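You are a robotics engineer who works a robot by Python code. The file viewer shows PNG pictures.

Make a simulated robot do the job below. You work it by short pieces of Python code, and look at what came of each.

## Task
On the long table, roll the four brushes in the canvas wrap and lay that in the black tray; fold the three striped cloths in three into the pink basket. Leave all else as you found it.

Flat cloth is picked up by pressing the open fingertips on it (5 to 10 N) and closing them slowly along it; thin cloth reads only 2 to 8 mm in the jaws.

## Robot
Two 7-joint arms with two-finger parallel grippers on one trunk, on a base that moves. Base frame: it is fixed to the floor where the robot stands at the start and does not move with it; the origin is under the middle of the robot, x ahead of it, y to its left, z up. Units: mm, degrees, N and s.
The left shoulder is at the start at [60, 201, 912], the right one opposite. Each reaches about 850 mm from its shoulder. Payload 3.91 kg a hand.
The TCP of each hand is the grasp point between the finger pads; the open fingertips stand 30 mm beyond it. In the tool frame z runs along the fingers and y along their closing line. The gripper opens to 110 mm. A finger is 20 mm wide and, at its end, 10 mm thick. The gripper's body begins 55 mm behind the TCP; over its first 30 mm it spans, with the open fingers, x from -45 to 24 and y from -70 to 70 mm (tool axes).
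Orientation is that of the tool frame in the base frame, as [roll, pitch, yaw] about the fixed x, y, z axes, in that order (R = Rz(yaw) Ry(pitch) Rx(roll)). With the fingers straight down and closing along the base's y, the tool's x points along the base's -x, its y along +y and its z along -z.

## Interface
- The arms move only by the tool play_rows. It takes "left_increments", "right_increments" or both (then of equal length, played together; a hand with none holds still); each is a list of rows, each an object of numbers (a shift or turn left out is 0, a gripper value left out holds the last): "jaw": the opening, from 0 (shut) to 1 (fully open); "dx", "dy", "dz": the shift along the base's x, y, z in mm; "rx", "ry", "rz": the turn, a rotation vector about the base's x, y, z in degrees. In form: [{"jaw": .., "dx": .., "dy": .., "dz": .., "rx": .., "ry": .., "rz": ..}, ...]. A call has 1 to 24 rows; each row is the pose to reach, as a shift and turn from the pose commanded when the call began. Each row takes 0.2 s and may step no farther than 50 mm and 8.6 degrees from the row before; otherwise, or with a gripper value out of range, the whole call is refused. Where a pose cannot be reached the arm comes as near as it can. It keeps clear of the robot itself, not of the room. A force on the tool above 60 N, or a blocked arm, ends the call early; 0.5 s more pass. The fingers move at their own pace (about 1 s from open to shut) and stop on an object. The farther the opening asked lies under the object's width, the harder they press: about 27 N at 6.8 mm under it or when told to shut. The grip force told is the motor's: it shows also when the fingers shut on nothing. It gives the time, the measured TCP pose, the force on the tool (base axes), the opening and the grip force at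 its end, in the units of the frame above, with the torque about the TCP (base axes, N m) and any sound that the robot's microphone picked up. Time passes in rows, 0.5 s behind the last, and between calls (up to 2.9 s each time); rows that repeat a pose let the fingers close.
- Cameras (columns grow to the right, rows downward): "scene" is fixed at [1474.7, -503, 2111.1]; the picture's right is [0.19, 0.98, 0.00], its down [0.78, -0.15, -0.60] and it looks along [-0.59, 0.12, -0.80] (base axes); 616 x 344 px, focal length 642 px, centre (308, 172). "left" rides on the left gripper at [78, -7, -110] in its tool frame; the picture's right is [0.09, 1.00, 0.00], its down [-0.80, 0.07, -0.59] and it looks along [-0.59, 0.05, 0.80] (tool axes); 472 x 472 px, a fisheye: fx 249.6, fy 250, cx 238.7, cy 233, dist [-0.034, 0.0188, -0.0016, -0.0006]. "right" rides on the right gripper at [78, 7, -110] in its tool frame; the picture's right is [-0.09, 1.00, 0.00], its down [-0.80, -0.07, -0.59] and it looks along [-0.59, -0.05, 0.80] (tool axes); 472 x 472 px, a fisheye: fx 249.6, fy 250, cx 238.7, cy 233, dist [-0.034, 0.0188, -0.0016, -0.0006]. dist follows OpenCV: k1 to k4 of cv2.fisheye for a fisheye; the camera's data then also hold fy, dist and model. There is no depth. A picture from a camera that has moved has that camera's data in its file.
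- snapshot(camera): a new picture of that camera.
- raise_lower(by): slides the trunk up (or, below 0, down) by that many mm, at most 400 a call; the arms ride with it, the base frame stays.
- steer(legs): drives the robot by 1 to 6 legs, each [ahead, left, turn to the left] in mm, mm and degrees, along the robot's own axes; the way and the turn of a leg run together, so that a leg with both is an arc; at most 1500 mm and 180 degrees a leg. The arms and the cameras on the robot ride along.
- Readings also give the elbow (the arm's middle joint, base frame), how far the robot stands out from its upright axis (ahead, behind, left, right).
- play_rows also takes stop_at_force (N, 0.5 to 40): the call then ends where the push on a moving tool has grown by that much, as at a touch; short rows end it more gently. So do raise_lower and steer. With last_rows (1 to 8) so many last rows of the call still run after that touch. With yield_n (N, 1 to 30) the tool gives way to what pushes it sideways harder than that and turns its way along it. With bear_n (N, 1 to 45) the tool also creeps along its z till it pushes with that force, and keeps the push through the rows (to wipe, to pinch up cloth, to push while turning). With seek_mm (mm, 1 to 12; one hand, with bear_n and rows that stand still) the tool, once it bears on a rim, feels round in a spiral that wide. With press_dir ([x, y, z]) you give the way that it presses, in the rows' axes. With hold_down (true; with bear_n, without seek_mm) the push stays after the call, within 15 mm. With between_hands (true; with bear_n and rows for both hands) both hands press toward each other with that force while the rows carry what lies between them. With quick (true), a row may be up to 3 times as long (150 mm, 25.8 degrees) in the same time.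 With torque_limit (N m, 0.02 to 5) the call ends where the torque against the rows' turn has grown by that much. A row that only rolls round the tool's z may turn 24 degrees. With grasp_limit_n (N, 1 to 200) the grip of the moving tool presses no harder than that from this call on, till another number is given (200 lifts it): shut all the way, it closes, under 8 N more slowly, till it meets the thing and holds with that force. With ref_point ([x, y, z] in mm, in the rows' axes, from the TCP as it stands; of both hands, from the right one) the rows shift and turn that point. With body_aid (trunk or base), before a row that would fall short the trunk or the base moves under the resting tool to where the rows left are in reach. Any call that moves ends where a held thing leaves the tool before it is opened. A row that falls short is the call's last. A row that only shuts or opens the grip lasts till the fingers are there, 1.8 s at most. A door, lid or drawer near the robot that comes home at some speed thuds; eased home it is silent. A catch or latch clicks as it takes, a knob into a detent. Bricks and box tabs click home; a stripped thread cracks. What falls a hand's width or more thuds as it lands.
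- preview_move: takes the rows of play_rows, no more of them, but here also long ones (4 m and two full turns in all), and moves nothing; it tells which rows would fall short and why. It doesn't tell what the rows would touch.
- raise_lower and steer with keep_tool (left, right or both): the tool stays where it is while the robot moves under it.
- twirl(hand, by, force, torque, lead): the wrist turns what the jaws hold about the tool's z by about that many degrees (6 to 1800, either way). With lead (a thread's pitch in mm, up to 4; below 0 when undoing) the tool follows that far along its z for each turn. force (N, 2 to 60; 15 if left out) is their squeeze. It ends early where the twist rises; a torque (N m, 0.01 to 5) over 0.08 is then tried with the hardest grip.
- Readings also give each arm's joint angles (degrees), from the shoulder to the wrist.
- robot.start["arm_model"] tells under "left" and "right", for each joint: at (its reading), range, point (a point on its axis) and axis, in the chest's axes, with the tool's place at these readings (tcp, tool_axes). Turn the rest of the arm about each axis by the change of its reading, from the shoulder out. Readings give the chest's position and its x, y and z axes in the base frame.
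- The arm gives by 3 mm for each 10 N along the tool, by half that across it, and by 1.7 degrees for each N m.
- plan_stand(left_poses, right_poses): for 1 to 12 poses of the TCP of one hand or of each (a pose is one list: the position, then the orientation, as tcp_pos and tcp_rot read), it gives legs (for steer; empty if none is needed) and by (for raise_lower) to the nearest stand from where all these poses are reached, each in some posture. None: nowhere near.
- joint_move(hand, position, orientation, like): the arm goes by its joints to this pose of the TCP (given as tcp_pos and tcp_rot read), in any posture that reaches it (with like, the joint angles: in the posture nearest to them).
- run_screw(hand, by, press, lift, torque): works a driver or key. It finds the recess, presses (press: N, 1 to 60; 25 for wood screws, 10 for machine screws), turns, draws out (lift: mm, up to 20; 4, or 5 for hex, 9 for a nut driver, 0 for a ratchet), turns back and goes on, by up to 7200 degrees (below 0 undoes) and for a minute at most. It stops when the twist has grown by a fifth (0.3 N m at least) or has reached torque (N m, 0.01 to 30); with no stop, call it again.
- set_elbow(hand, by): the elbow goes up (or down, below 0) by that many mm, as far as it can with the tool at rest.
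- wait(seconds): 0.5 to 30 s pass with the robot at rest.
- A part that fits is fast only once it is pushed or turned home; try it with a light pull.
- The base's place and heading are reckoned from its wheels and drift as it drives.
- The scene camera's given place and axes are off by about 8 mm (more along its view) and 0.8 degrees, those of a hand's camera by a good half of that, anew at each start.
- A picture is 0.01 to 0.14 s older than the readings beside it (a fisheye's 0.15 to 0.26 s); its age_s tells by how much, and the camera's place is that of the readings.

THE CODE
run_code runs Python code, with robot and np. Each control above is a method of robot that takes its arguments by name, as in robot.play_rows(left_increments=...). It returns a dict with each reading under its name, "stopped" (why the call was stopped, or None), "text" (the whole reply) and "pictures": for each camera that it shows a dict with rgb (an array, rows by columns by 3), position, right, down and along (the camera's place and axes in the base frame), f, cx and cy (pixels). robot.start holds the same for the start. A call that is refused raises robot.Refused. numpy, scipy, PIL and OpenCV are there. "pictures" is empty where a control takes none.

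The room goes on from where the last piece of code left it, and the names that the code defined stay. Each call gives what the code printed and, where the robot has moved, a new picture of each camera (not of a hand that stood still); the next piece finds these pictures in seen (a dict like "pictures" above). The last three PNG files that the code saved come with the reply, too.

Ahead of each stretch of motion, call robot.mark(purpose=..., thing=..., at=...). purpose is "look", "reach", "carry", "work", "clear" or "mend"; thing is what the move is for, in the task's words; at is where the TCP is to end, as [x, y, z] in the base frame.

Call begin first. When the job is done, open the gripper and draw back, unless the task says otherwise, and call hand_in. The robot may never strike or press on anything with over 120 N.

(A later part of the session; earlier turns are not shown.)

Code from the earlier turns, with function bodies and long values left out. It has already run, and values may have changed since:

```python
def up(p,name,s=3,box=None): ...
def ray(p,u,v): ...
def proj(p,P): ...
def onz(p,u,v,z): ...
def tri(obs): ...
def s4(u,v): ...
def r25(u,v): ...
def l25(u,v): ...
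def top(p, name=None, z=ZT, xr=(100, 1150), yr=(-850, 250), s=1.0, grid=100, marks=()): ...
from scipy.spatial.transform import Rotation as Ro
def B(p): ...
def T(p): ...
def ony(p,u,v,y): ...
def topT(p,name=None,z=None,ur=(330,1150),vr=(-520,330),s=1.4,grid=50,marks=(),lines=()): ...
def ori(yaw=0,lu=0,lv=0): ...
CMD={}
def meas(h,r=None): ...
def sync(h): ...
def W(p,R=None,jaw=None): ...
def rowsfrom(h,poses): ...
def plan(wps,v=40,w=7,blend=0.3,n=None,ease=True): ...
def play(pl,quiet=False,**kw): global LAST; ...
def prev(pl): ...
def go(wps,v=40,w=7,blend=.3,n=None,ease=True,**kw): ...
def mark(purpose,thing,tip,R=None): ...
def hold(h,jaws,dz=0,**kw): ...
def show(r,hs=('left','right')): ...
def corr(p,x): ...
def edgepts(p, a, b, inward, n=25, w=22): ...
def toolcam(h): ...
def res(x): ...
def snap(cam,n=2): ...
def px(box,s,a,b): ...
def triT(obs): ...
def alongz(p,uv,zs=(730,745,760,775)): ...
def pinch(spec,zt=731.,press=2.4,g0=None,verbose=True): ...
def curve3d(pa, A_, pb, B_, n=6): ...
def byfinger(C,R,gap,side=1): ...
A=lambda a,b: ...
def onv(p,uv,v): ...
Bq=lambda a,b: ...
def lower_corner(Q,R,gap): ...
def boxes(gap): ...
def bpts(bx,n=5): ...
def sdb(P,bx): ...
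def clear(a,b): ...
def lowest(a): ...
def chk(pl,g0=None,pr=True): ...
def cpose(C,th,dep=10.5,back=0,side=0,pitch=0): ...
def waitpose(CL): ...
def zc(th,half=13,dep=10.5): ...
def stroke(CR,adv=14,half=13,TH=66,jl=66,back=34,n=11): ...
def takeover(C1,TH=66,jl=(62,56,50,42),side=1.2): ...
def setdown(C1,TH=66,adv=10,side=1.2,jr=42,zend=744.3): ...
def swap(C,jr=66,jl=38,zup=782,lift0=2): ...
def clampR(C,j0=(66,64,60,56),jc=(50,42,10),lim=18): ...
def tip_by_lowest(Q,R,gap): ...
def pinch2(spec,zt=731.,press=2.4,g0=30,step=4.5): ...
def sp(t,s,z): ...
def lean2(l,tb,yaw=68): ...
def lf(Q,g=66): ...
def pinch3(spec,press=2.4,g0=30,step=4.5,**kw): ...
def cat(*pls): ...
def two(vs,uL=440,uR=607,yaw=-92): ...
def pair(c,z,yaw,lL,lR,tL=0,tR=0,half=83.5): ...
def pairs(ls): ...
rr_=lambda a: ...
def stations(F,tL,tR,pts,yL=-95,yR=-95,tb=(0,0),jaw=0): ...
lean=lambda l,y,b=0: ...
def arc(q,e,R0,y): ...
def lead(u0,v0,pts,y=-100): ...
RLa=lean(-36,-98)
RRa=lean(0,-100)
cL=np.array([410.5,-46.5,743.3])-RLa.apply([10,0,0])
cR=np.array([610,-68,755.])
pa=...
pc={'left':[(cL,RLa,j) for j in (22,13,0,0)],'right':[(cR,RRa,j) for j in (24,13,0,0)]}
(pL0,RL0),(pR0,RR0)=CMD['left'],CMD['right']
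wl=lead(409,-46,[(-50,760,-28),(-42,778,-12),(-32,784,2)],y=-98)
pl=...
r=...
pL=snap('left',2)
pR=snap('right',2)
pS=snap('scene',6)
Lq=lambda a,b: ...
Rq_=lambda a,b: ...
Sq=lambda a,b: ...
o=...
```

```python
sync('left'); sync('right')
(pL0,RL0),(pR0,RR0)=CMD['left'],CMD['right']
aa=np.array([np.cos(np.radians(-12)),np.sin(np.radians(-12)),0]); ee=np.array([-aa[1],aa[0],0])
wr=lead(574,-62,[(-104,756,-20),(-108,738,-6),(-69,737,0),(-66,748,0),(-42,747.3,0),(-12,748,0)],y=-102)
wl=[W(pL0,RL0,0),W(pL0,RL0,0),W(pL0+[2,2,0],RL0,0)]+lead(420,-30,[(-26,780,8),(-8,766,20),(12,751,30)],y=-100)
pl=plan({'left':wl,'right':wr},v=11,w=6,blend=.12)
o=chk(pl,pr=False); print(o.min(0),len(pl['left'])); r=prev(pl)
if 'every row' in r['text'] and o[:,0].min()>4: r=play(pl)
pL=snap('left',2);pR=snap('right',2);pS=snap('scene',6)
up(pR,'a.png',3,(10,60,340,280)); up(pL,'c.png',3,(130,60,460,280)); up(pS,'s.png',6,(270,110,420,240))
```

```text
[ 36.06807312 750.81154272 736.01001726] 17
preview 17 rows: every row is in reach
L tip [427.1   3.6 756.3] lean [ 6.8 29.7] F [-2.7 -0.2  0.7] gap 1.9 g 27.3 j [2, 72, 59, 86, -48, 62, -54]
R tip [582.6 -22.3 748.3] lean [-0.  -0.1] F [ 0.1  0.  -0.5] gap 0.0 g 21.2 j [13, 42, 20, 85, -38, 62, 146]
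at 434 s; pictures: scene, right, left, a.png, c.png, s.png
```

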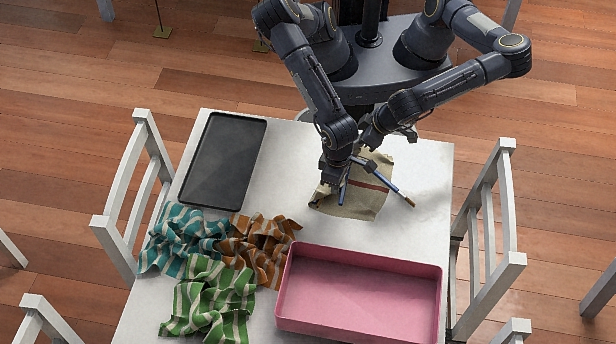

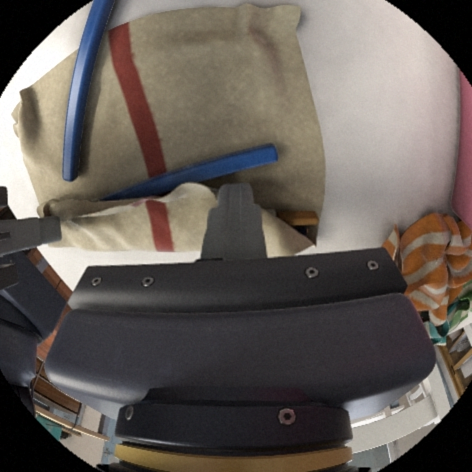

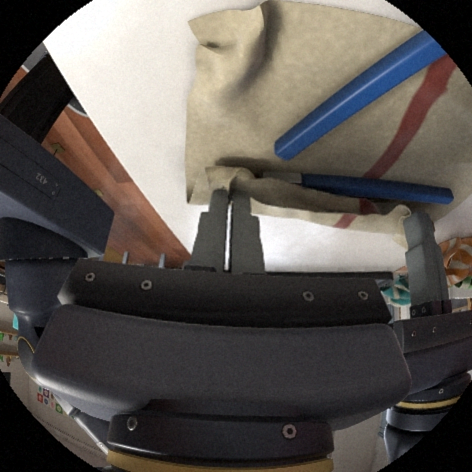

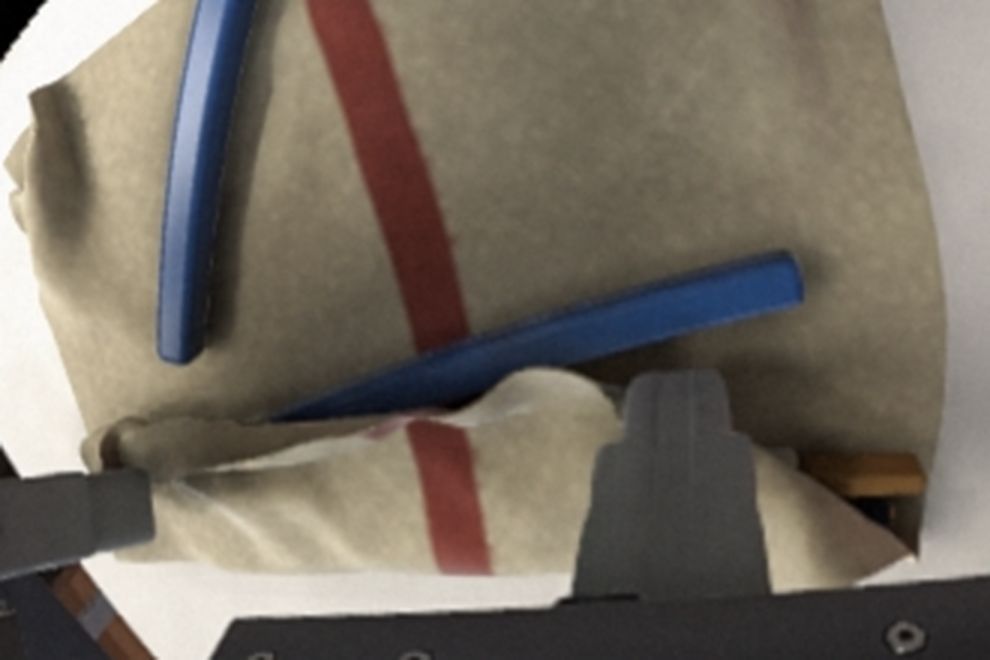

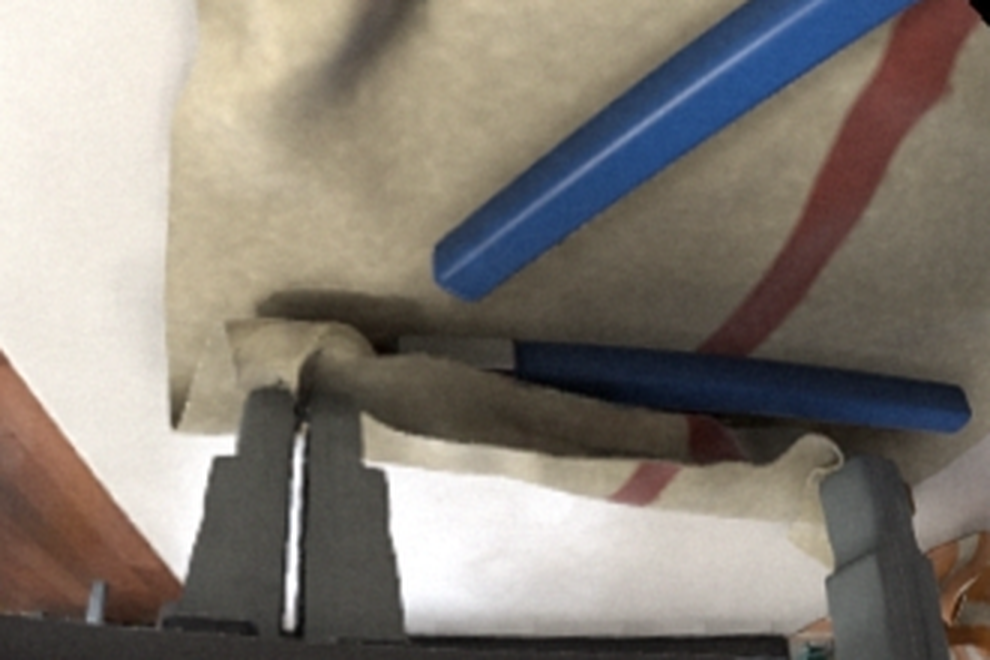

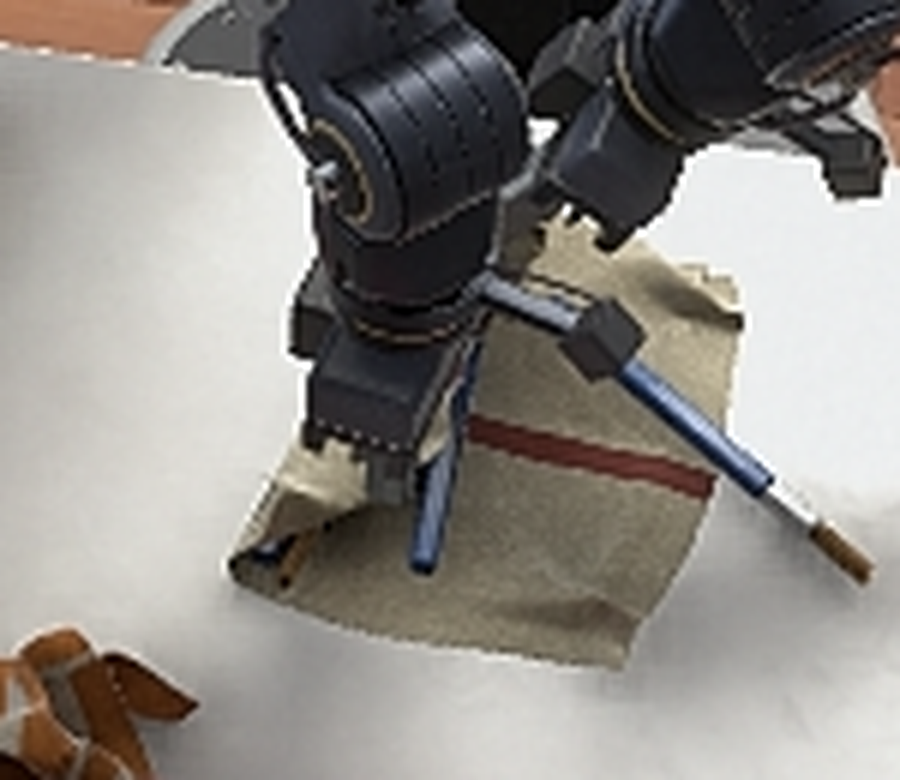

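```python
topT(pL,'a.png',z=738,ur=(370,690),vr=(-110,220),s=2.7,grid=25)
topT(pR,'b.png',z=738,ur=(370,690),vr=(-110,220),s=2.7,grid=25)
topT(pS,'c.png',z=737,ur=(370,690),vr=(-110,220),s=2.7,grid=25)
print({h:[j['range'] for j in robot.start['arm_model'][h]['joints']] if 'joints' in robot.start['arm_model'][h] else robot.start['arm_model'][h] for h in ('left','right')})
```

```text
{'left': {'at': [-38.83, 41.65, -6.94, 76.85, -12.62, 73.26, 38.01], 'range': [[-129.0, 129.0], [-84.0, 118.0], [-147.0, 147.0], [2.0, 152.0], [-164.0, 164.0], [-115.0, 115.0], [-172.0, 172.0]], 'point': [[58.8, 147.0, -151.0], [58.6, 202.3, 0.1], [110.9, 188.7, 85.9], [233.1, 156.9, 286.0], [308.5, 97.9, 257.5], [468.6, -27.4, 196.9], [468.7, -27.5, 126.9]], 'axis': [[-0.0015, 0.3438, 0.939], [0.6274, 0.7315, -0.2669], [-0.5164, 0.1343, -0.8458], [0.5524, 0.8069, -0.2091], [-0.7547, 0.5907, 0.2856], [0.6164, 0.7874, 0.0003], [-0.0022, 0.0013, 1.0]], 'slides': [False, False, False, False, False, False, False], 'tcp': [469.0, -27.7, -8.1], 'tool_axes': [[-1.0, 0.0007, -0.0022], [0.0007, 1.0, -0.0013], [0.0022, -0.0013, -1.0]]}, 'right': {'at': [17.49, 0.33, -1.68, 99.01, -19.62, 74.69, -14.93], 'range': [[-129.0, 129.0], [-84.0, 118.0], [-147.0, 147.0], [2.0, 152.0], [-164.0, 164.0], [-115.0, 115.0], [-172.0, 172.0]], 'point': [[58.8, -145.5, -150.7], [58.6, -200.5, 0.5], [59.0, -235.3, 95.7], [60.0, -316.6, 317.9], [153.1, -341.5, 291.8], [350.9, -394.3, 236.2], [351.0, -394.4, 166.2]], 'axis': [[0.0015, 0.342, -0.9397], [0.3, 0.8963, 0.3266], [0.0041, -0.3436, 0.9391], [0.3279, 0.8877, 0.3234], [0.9324, -0.249, -0.2619], [0.2579, 0.9662, -0.0007], [0.002, -0.0013, -1.0]], 'slides': [False, False, False, False, False, False, False], 'tcp': [351.3, -394.6, 31.2], 'tool_axes': [[-1.0, 0.0002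, -0.002], [0.0002, 1.0, -0.0013], [0.002, -0.0013, -1.0]]}}
at 434 s; pictures: a.png, b.png, c.png
```

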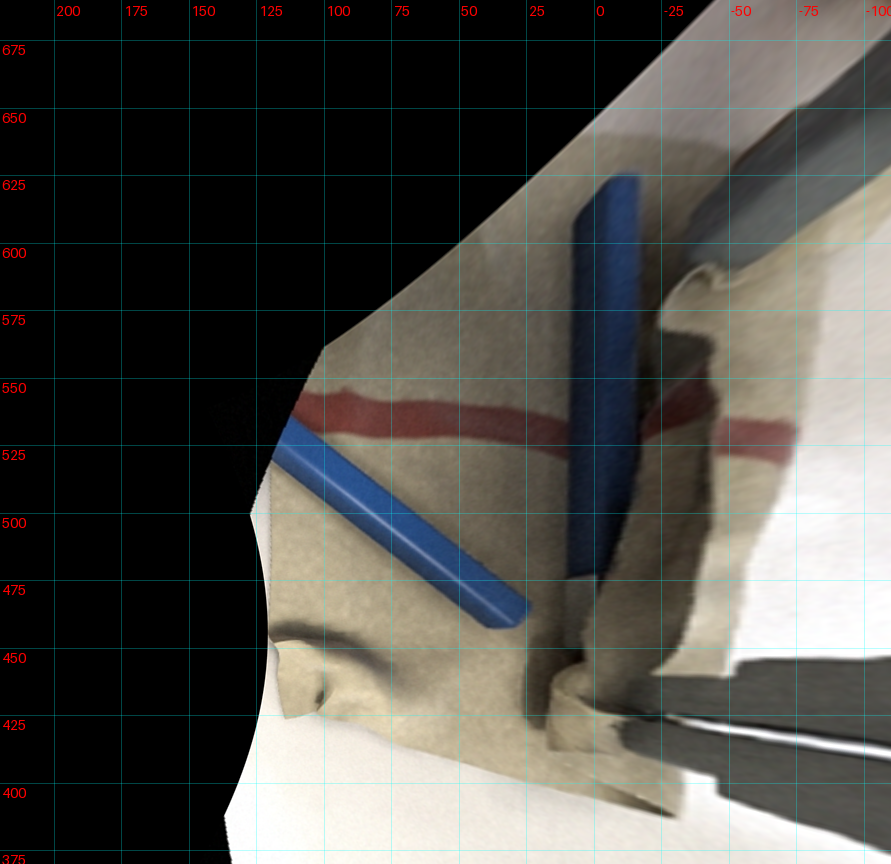

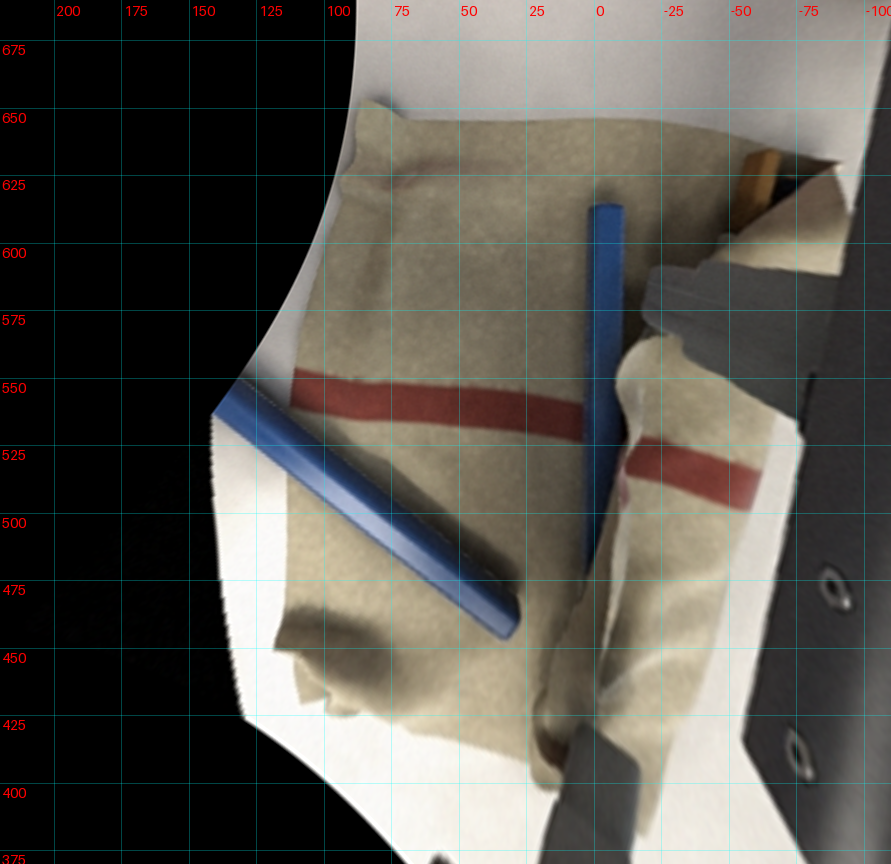

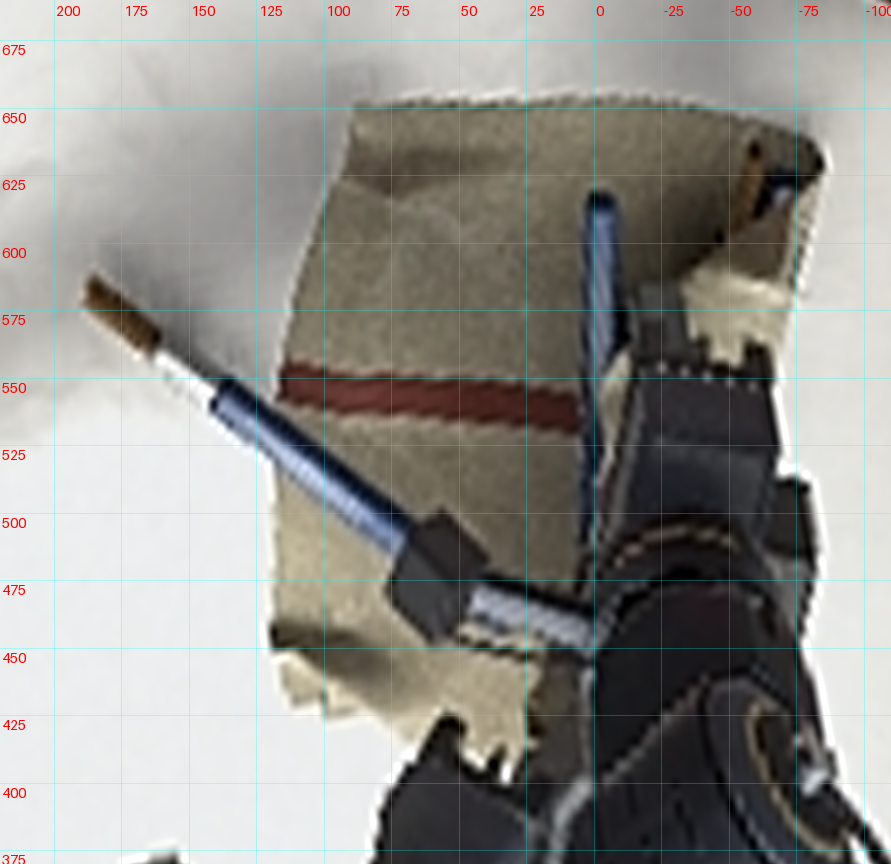

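```python
sync('left'); sync('right')
(pL0,RL0),(pR0,RR0)=CMD['left'],CMD['right']
mark('mend','canvas wrap',[604,-100,765],RR0)
r=play({'left':[(pL0+[0,0,.5],RL0,16)]},quiet=True)
pl=plan({'left':[W(pL0+[0,10,22],lean(22,-100),16),W([440,-15,788],lean(6,-102),6),W([448,-56,768],lean(-8,-102),0)],
         'right':[W(pR0+[0,0,22],RR0,0),W([596,-60,785],lean(-4,-102),0),W([602,-104,768],lean(-8,-102),0)]},v=22,w=7,blend=.25)
o=chk(pl,pr=False); print(o.min(0),len(pl['left'])); r=prev(pl)
if 'every row' in r['text'] and o[:,0].min()>4: r=play(pl)
pL=snap('left',3);pR=snap('right',3);pS=snap('scene',6)
up(pR,'a.png',3.6,(20,50,310,230)); up(pL,'c.png',3.6,(150,50,440,230)); up(pS,'s.png',6,(270,110,420,240))
```

```text
[ 37.50340126 760.59872763 757.08982052] 8
preview 8 rows: every row is in reach
L tip [448.4 -55.9 767.8] lean [-1.6 -8. ] F [ 0.4 -0.1 -0.2] gap 0.0 g 21.0 j [-34, 74, 44, 64, -59, 85, -41]
R tip [ 602.5 -103.7  767.7] lean [-1.5 -7.7] F [-0.6  0.1 -0.4] gap 0.0 g 21.2 j [29, 35, 24, 86, -31, 58, 129]
at 437 s; pictures: scene, right, left, a.png, c.png, s.png
```

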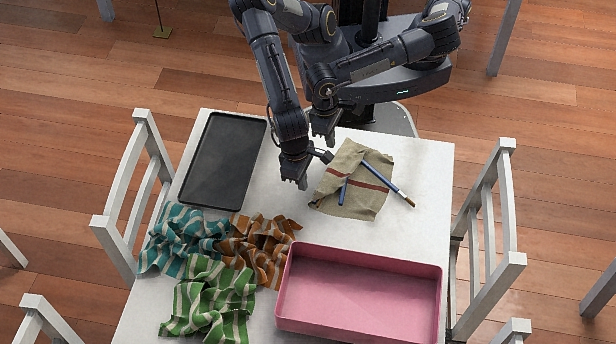

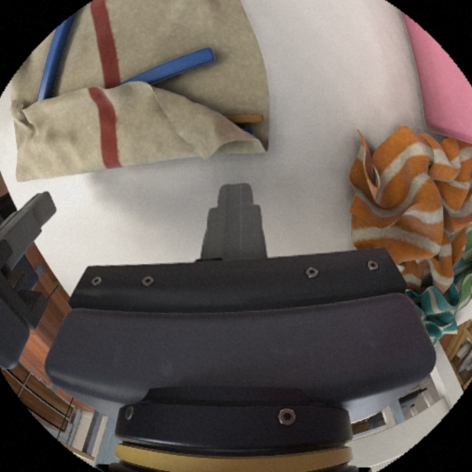

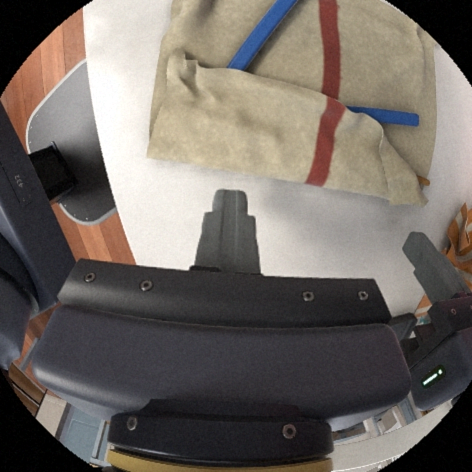

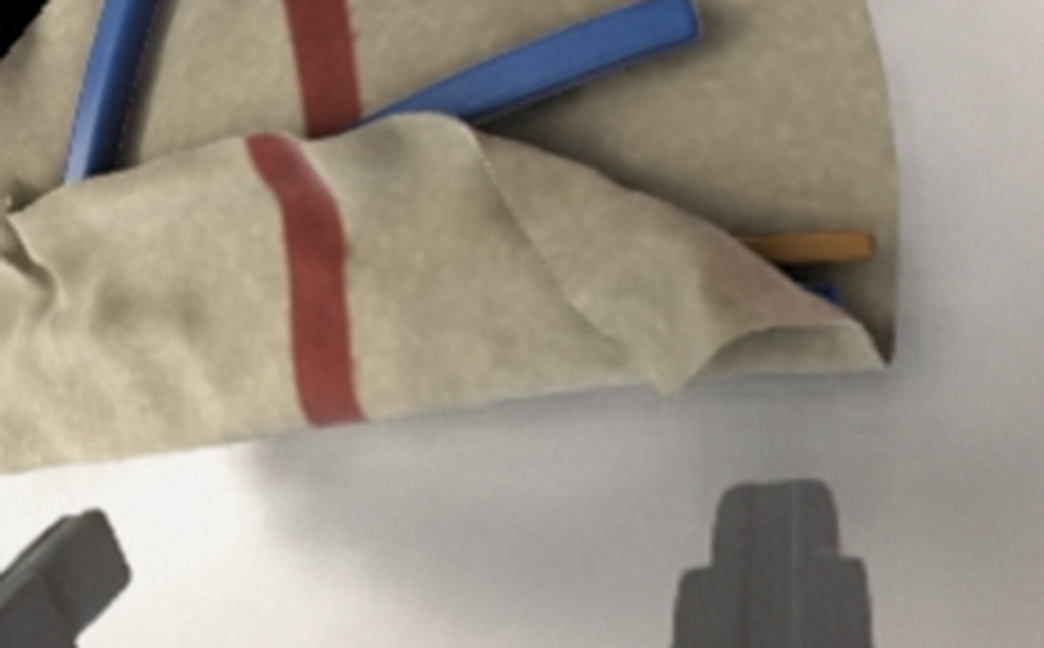

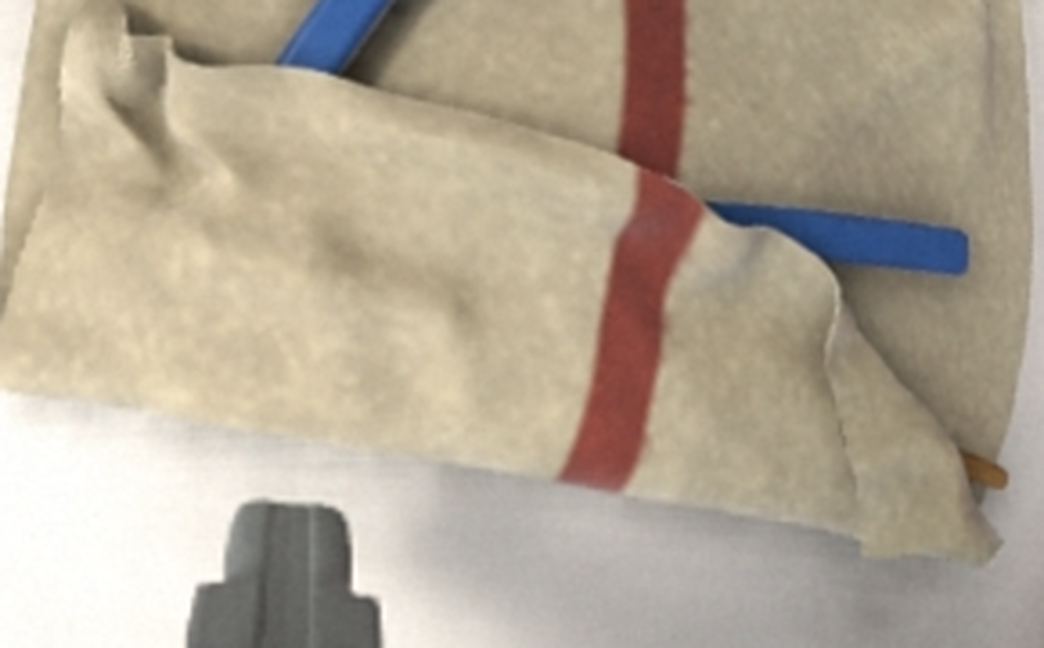

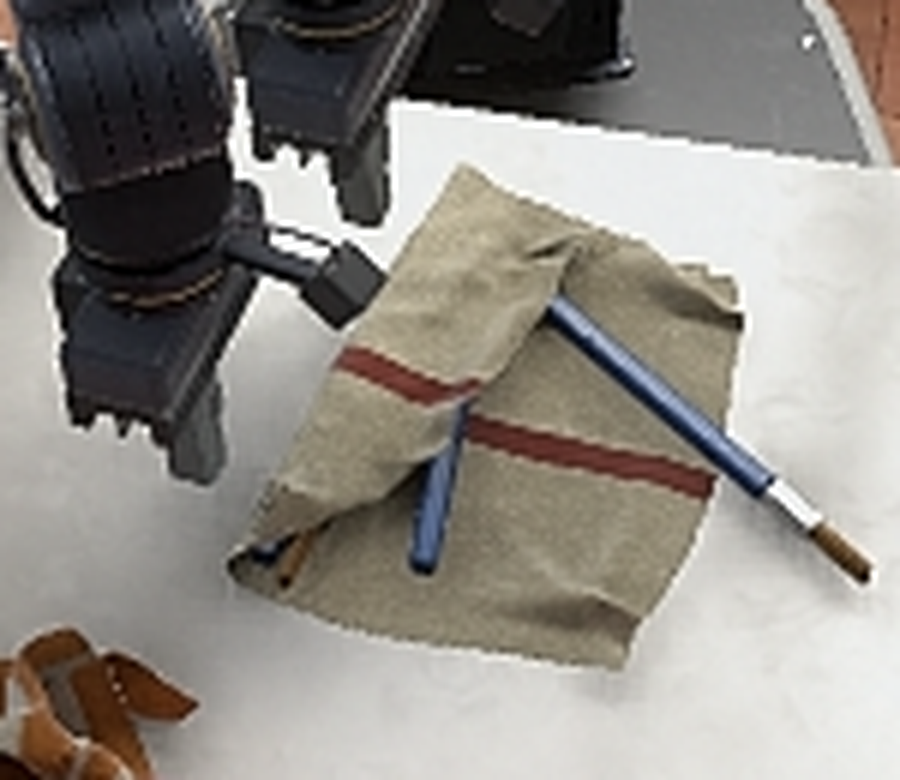

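```python
Lq=lambda a,b:(pL,px((150,50),3.6,a,b)); Rq_=lambda a,b:(pR,px((20,50),3.6,a,b)); Sq=lambda a,b:(pS,px((270,110),6,a,b))
for n,o in dict(stripe_end=[Lq(640,168),Rq_(247,137)],stripe_end2=[Lq(700,205),Rq_(300,143)],kink=[Lq(838,280),Rq_(475,130)],corner=[Lq(863,555),Rq_(668,394)],ear=[Lq(828,355),Rq_(540,265)],earfar=[Lq(985,562),Rq_(848,318)],nearfin=[Lq(168,40),Rq_(12,212)],foldfar=[Lq(1002,545),Rq_(890,365)]).items(): print(n,triT(o))
pL_f,pR_f=pL,pR
sync('left'); sync('right')
RLa=ori(-128)
g=np.array([554.,151.5,0])
mark('mend','brush',g+[0,0,732],RLa)
pl=plan({'left':[W([455,-30,795],lean(-2,-104),0),W([500,90,800],ori(-118),20),W(g+[0,0,775],RLa,34)],
         'right':[W([600,-125,780],lean(-8,-102),0),W([596,-160,790],lean(-8,-102),0),W([592,-185,795],lean(-8,-102),0)]},v=38,w=7,blend=.3)
o=chk(pl,pr=False); print(o.min(0),len(pl['left'])); r=prev(pl)
if 'every row' in r['text'] and o[:,0].min()>4: r=play(pl)
pL=snap('left',2)
topT(pL,'a.png',z=738,ur=(420,640),vr=(10,230),s=4,grid=25,marks=[g[:2]])
```

```text
stripe_end (array([523.2,   8.5, 754.5]), [0.8, 0.8])
stripe_end2 (array([534.9,   1. , 755.1]), [1.3, 1.3])
kink (array([569.3, -13.2, 751.9]), [1.5, 1.5])
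corner (array([586.4, -78.3, 746.9]), [0.2, 0.2])
ear (array([571.7, -37.5, 743.1]), [7.7, 7.7])
earfar (array([623.1, -76. , 755.1]), [2.8, 2.8])
nearfin (array([437.6,  40.4, 742. ]), [2.5, 2.5])
foldfar (array([630.4, -80.4, 751.9]), [4.4, 4.4])
[ 41.33852975 775.         772.19124634] 9
preview 9 rows: every row is in reach
L tip [554.1 151.9 774.9] lean [-0.2  0.3] F [-0.1 -0.  -0.2] gap 35.2 g 0.1 j [-9, 72, 49, 54, -62, 86, -97]
R tip [ 591.6 -185.7  795. ] lean [-1.8 -7.8] F [-0.   0.1 -0.4] gap 0.0 g 21.6 j [40, 28, 26, 87, -27, 61, 117]
at 439 s; pictures: scene, right, left, a.png
```

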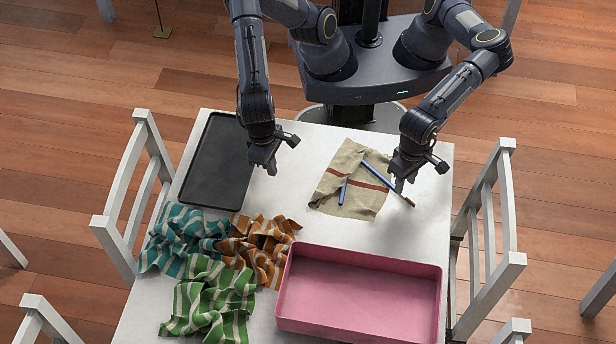

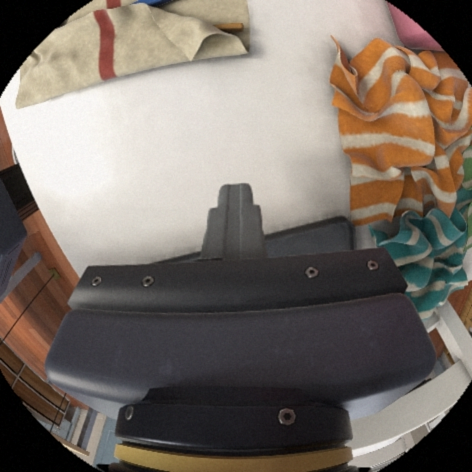

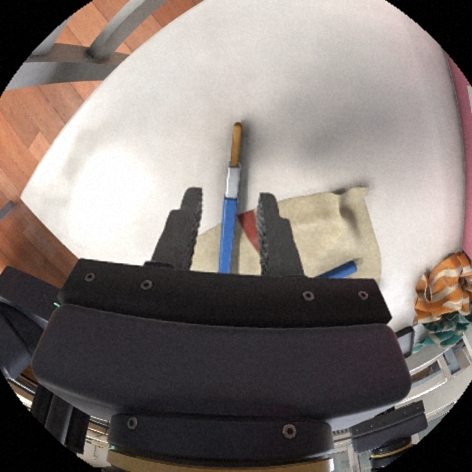

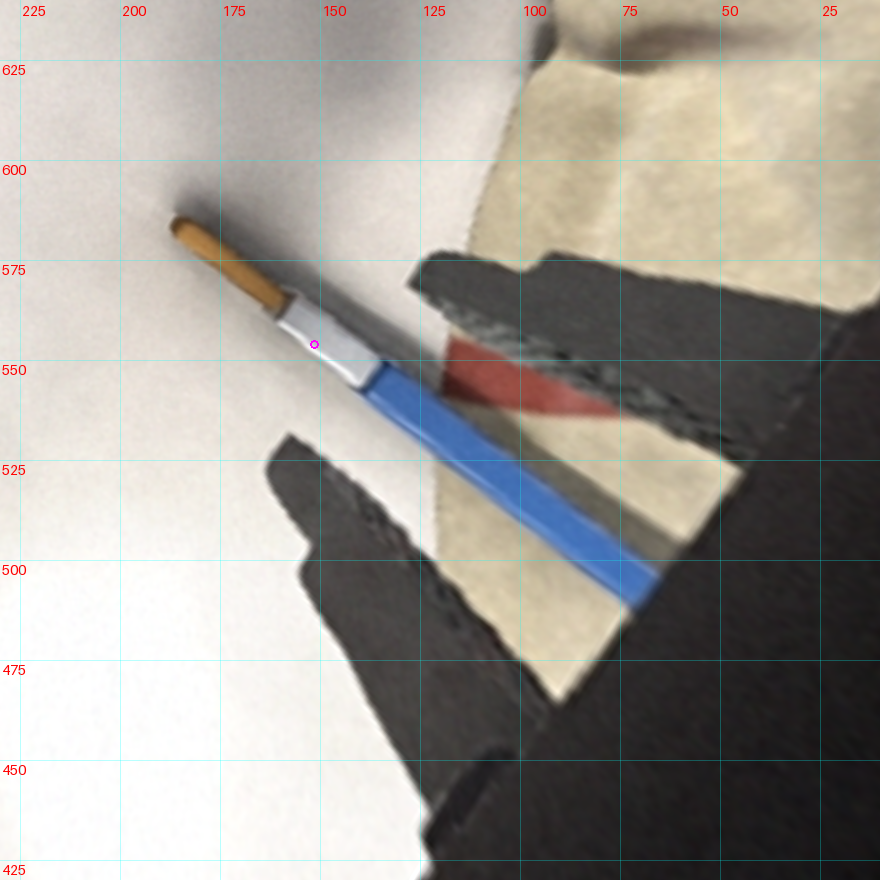

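```python
sync('left'); sync('right')
g=np.array([554.5,148.5,731.6])
pl=cat(plan({'left':[W(g+[0,0,18],ori(-128),30),W(g,ori(-128),26)]},v=16),{'left':[(g,ori(-128),0),(g,ori(-128),0)]})
r=play(pl)
if 4<r['left_finger_gap']<16:
    def bp(E,yaw,pit,jaw=0):
        Rb=Ro.from_euler('z',yaw,degrees=True)*Ro.from_euler('y',-pit,degrees=True)
        return W(np.array([E[0],E[1],737.+E[2]])+Rb.apply([151,0,-5.4]),Rb*ori(-180),jaw)
    print(bp((461.5,29.5,0),52,0)[0])
    w=[bp((461,29,.5),47,2.5),bp((460,27,.7),35,4.2),bp((458,25,.7),22,4.5),bp((452,23,.7),9,4),bp((440,19,.7),-1,1.5),bp((421,15,.3),-4.5,0)]
    pl=plan({'left':w},v=22,w=7,blend=.2); o=chk(pl,pr=False); print(o.min(0),len(pl['left'])); r=prev(pl)
    mark('mend','brush',w[-1][0],w[-1][1])
    if 'every row' in r['text'] and o[:,0].min()>4: r=play(pl)
pL=snap('left',2);pR=snap('right',2);pS=snap('scene',6)
up(pS,'s.png',6,(270,110,420,240)); topT(pL,'a.png',z=740,ur=(400,690),vr=(-110,150),s=3,grid=25)
```

```text
L tip [554.7 148.  731.4] lean [ 0.3 -0.3] F [-0.2 -0.1 -0.1] gap 9.0 g 26.7 j [-9, 75, 47, 55, -64, 82, -96]
R tip [ 591.6 -185.3  794.9] lean [-1.8 -7.8] F [-0.1  0.1 -0.5] gap 0.0 g 20.9 j [40, 28, 26, 87, -27, 61, 117]
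[554.46488277 148.48962379 731.6       ]
[ 61.97631586 731.9        793.58298875] 11
preview 11 rows: every row is in reach
L tip [572.    2.6 732. ] lean [-0.  -0.3] F [ 0.2 -0.  -0.1] gap 9.0 g 27.0 j [-28, 88, 51, 32, -67, 88, -150]
R tip [ 591.5 -185.4  794.8] lean [-1.8 -7.8] F [ 0.  -0.1 -0.5] gap 0.0 g 20.7 j [40, 28, 26, 88, -27, 61, 117]
at 445 s; pictures: scene, left, s.png, a.png
```

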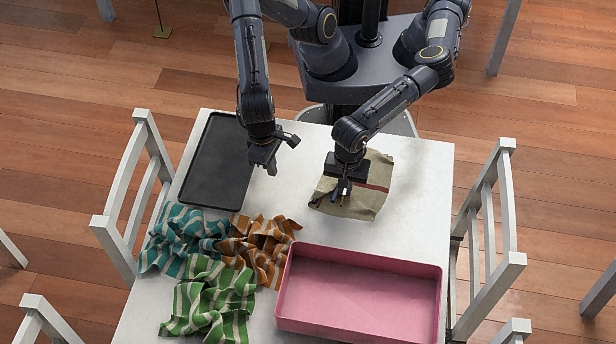

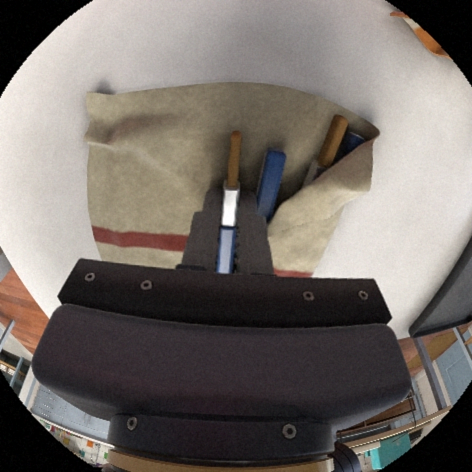

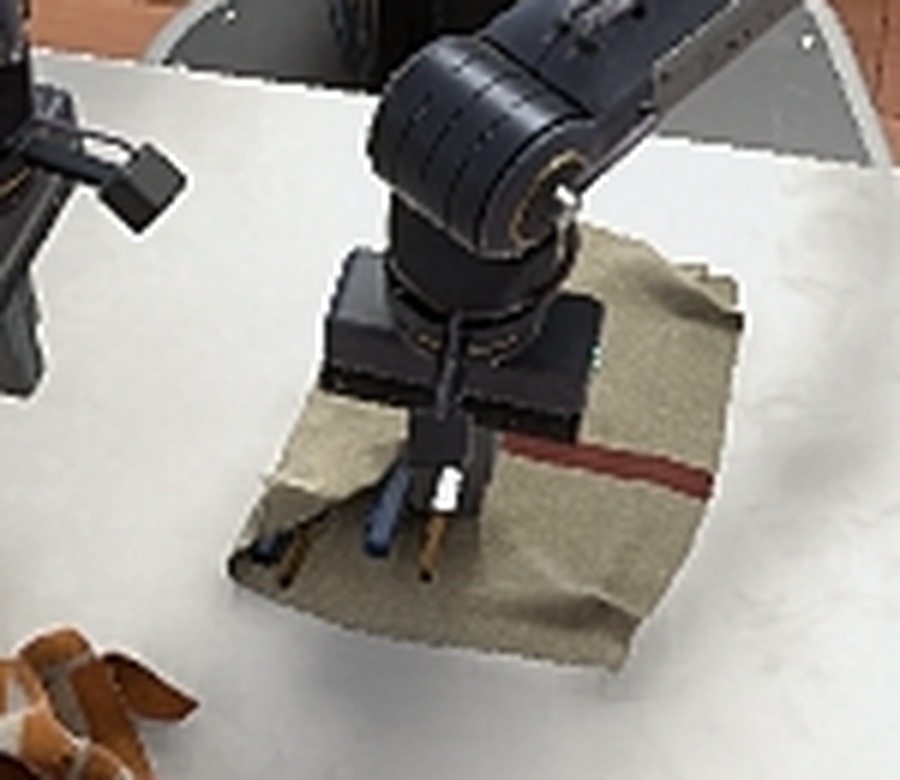

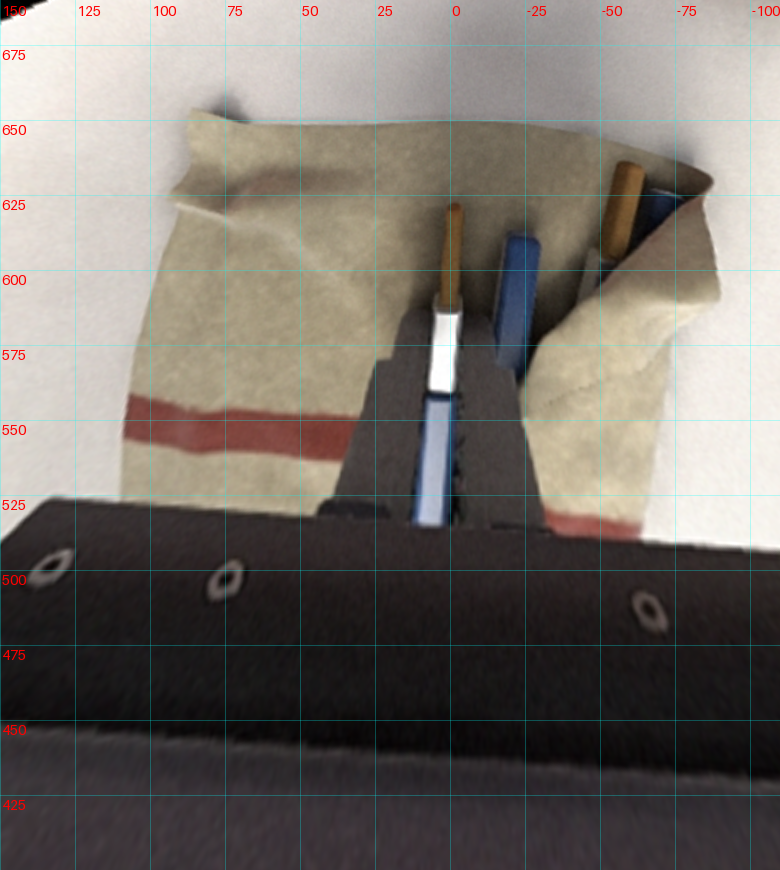

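```python
sync('left'); sync('right')
pL0,RL0=CMD['left']; R1=ori(-188); R2=ori(-191)
r=play({'left':[(pL0+[0,1,0],RL0,17)]},quiet=True)
pl=plan({'left':[W(pL0+[1,1,19],RL0,17),W([581,20,751],R1,0),W([582,19,734],R1,0),W([580,-3.5,733.6],R2,0),W([581,4,738],R2,0)]},v=10,w=7,blend=.1)
r=prev(pl)
if 'every row' in r['text']:
    r=play(pl)
    Rs_=ori(-100,0,-6)
    mark('mend','canvas wrap',[558,-78,748],Rs_)
    pl=plan({'left':[W([575,20,778],ori(-180),0),W([510,105,800],ori(-140),15),W([452,128,790],ori(-100),29)],
             'right':[W([590,-182,795],lean(-8,-102),0),W([572,-140,790],lean(-8,-101),0),W([556,-80,772],Rs_,0)]},v=36,w=8,blend=.3)
    o=chk(pl,pr=False); print(o.min(0),len(pl['left'])); r=prev(pl)
    if 'every row' in r['text'] and o[:,0].min()>4: r=play(pl)
pL=snap('left',2);pR=snap('right',3);pS=snap('scene',6)
up(pS,'s.png',6,(270,110,420,240)); topT(pR,'a.png',z=745,ur=(380,670),vr=(-110,150),s=3,grid=25); up(pR,'b.png',4,(90,40,350,230))
```

```text
preview 11 rows: every row is in reach
L tip [581.1   4.1 737.5] lean [0.  0.2] F [-0.3 -0.1 -0.1] gap 0.0 g 20.9 j [-30, 89, 51, 27, -66, 90, -159]
R tip [ 591.6 -185.3  794.9] lean [-1.8 -7.8] F [-0.3 -0.2 -0.5] gap 0.0 g 21.0 j [40, 28, 26, 88, -27, 61, 117]
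[ 61.50397801 753.68965517 770.78908382] 13
preview 13 rows: every row is in reach
L tip [452.2 128.7 789.6] lean [-0.  -0.2] F [ 0.1 -0.3  0. ] gap 28.8 g 0.1 j [-5, 58, 48, 83, -56, 78, -54]
R tip [556.4 -79.7 771.7] lean [-0.1 -6.2] F [-0.1 -0.4 -0.1] gap 0.0 g 21.0 j [26, 31, 26, 95, -33, 57, 135]
at 451 s; pictures: scene, right, left, s.png, a.png, b.png
```

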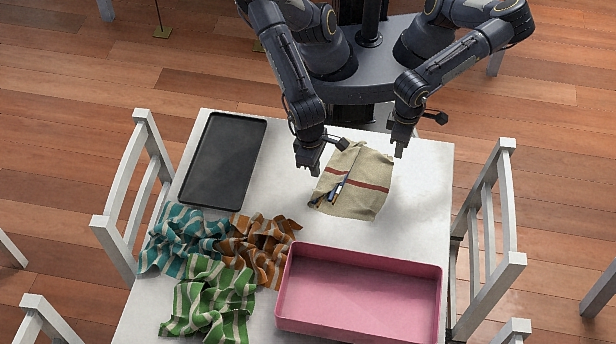

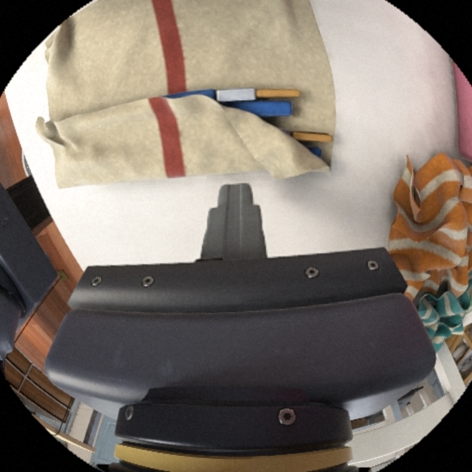

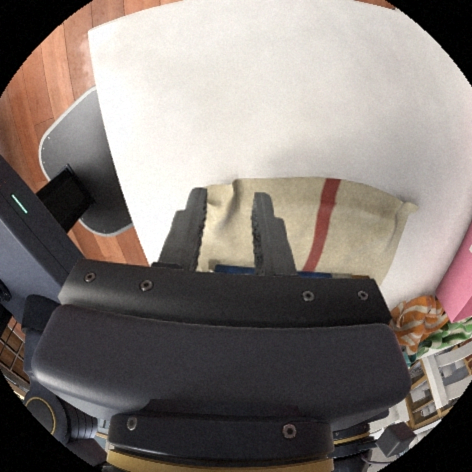

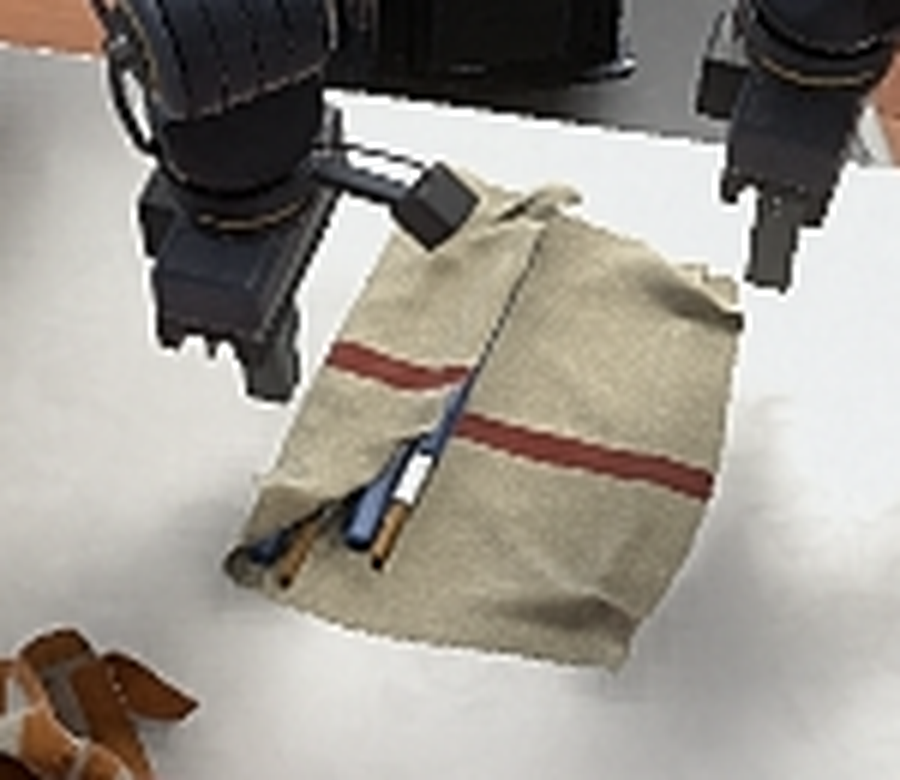

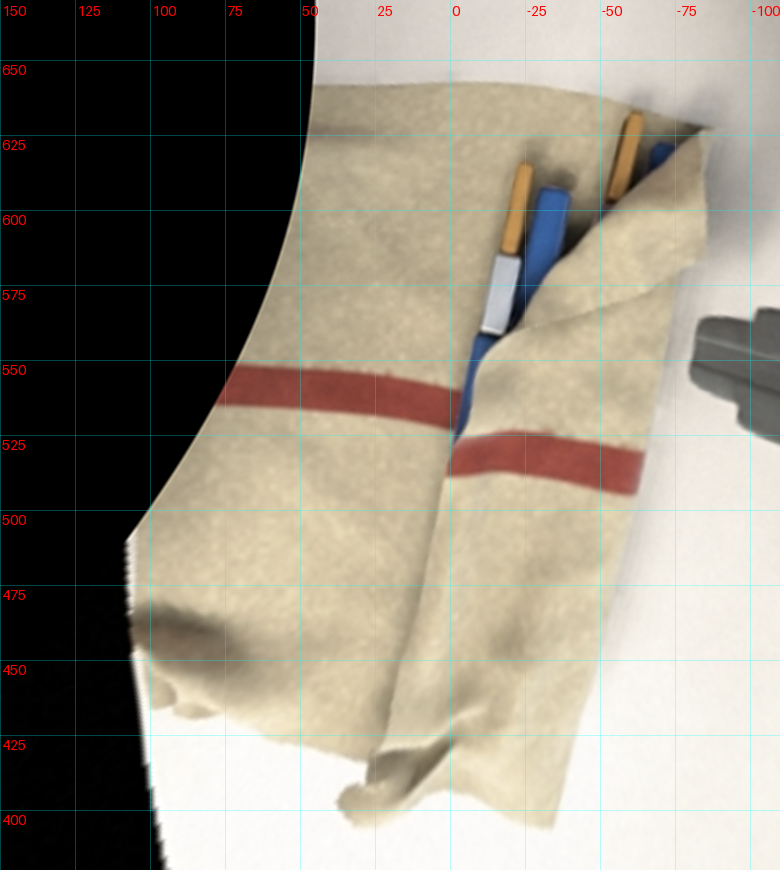

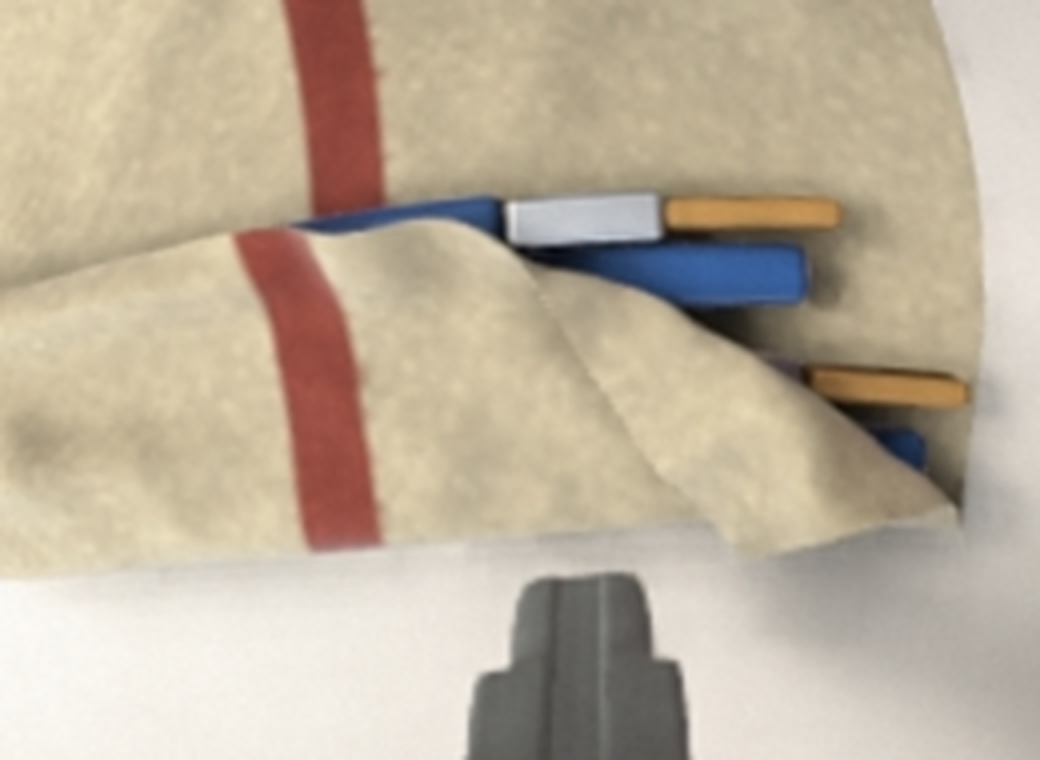

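```python
sync('left'); sync('right')
R0_=ori(-102)
pl=plan({'right':[W([556,-72,756],ori(-101,0,-3),0),W([558,-68,747.3],R0_,0),W([583,-68,747],R0_,0),W([603,-56,747],R0_,0),W([620,-34,747],R0_,0),W([628,-14,747.5],R0_,0),W([628,10,762],R0_,0)]},v=10,w=7,blend=.15)
r=prev(pl); o=chk(pl,pr=False); print(o.min(0))
if 'every row' in r['text'] and o[:,0].min()>4: r=play(pl)
pL=snap('left',2);pR=snap('right',3);pS=snap('scene',6)
up(pS,'s.png',6,(270,110,420,240)); topT(pR,'a.png',z=735,ur=(380,670),vr=(-110,150),s=3,grid=25); topT(pL,'b.png',z=735,ur=(380,670),vr=(-110,150),s=3,grid=25)
```

```text
preview 17 rows: every row is in reach
[ 73.90440963 789.56527626 747.        ]
L tip [451.8 128.8 790. ] lean [-0.  -0.2] F [ 0.1 -0.3  0. ] gap 28.8 g 0.1 j [-5, 58, 48, 83, -56, 78, -54]
R tip [627.3  10.1 762.2] lean [ 0.1 -0.1] F [-0.1 -0.4 -0.2] gap 0.0 g 21.1 j [10, 49, 21, 70, -38, 70, 143]
at 455 s; pictures: scene, right, s.png, a.png, b.png
```

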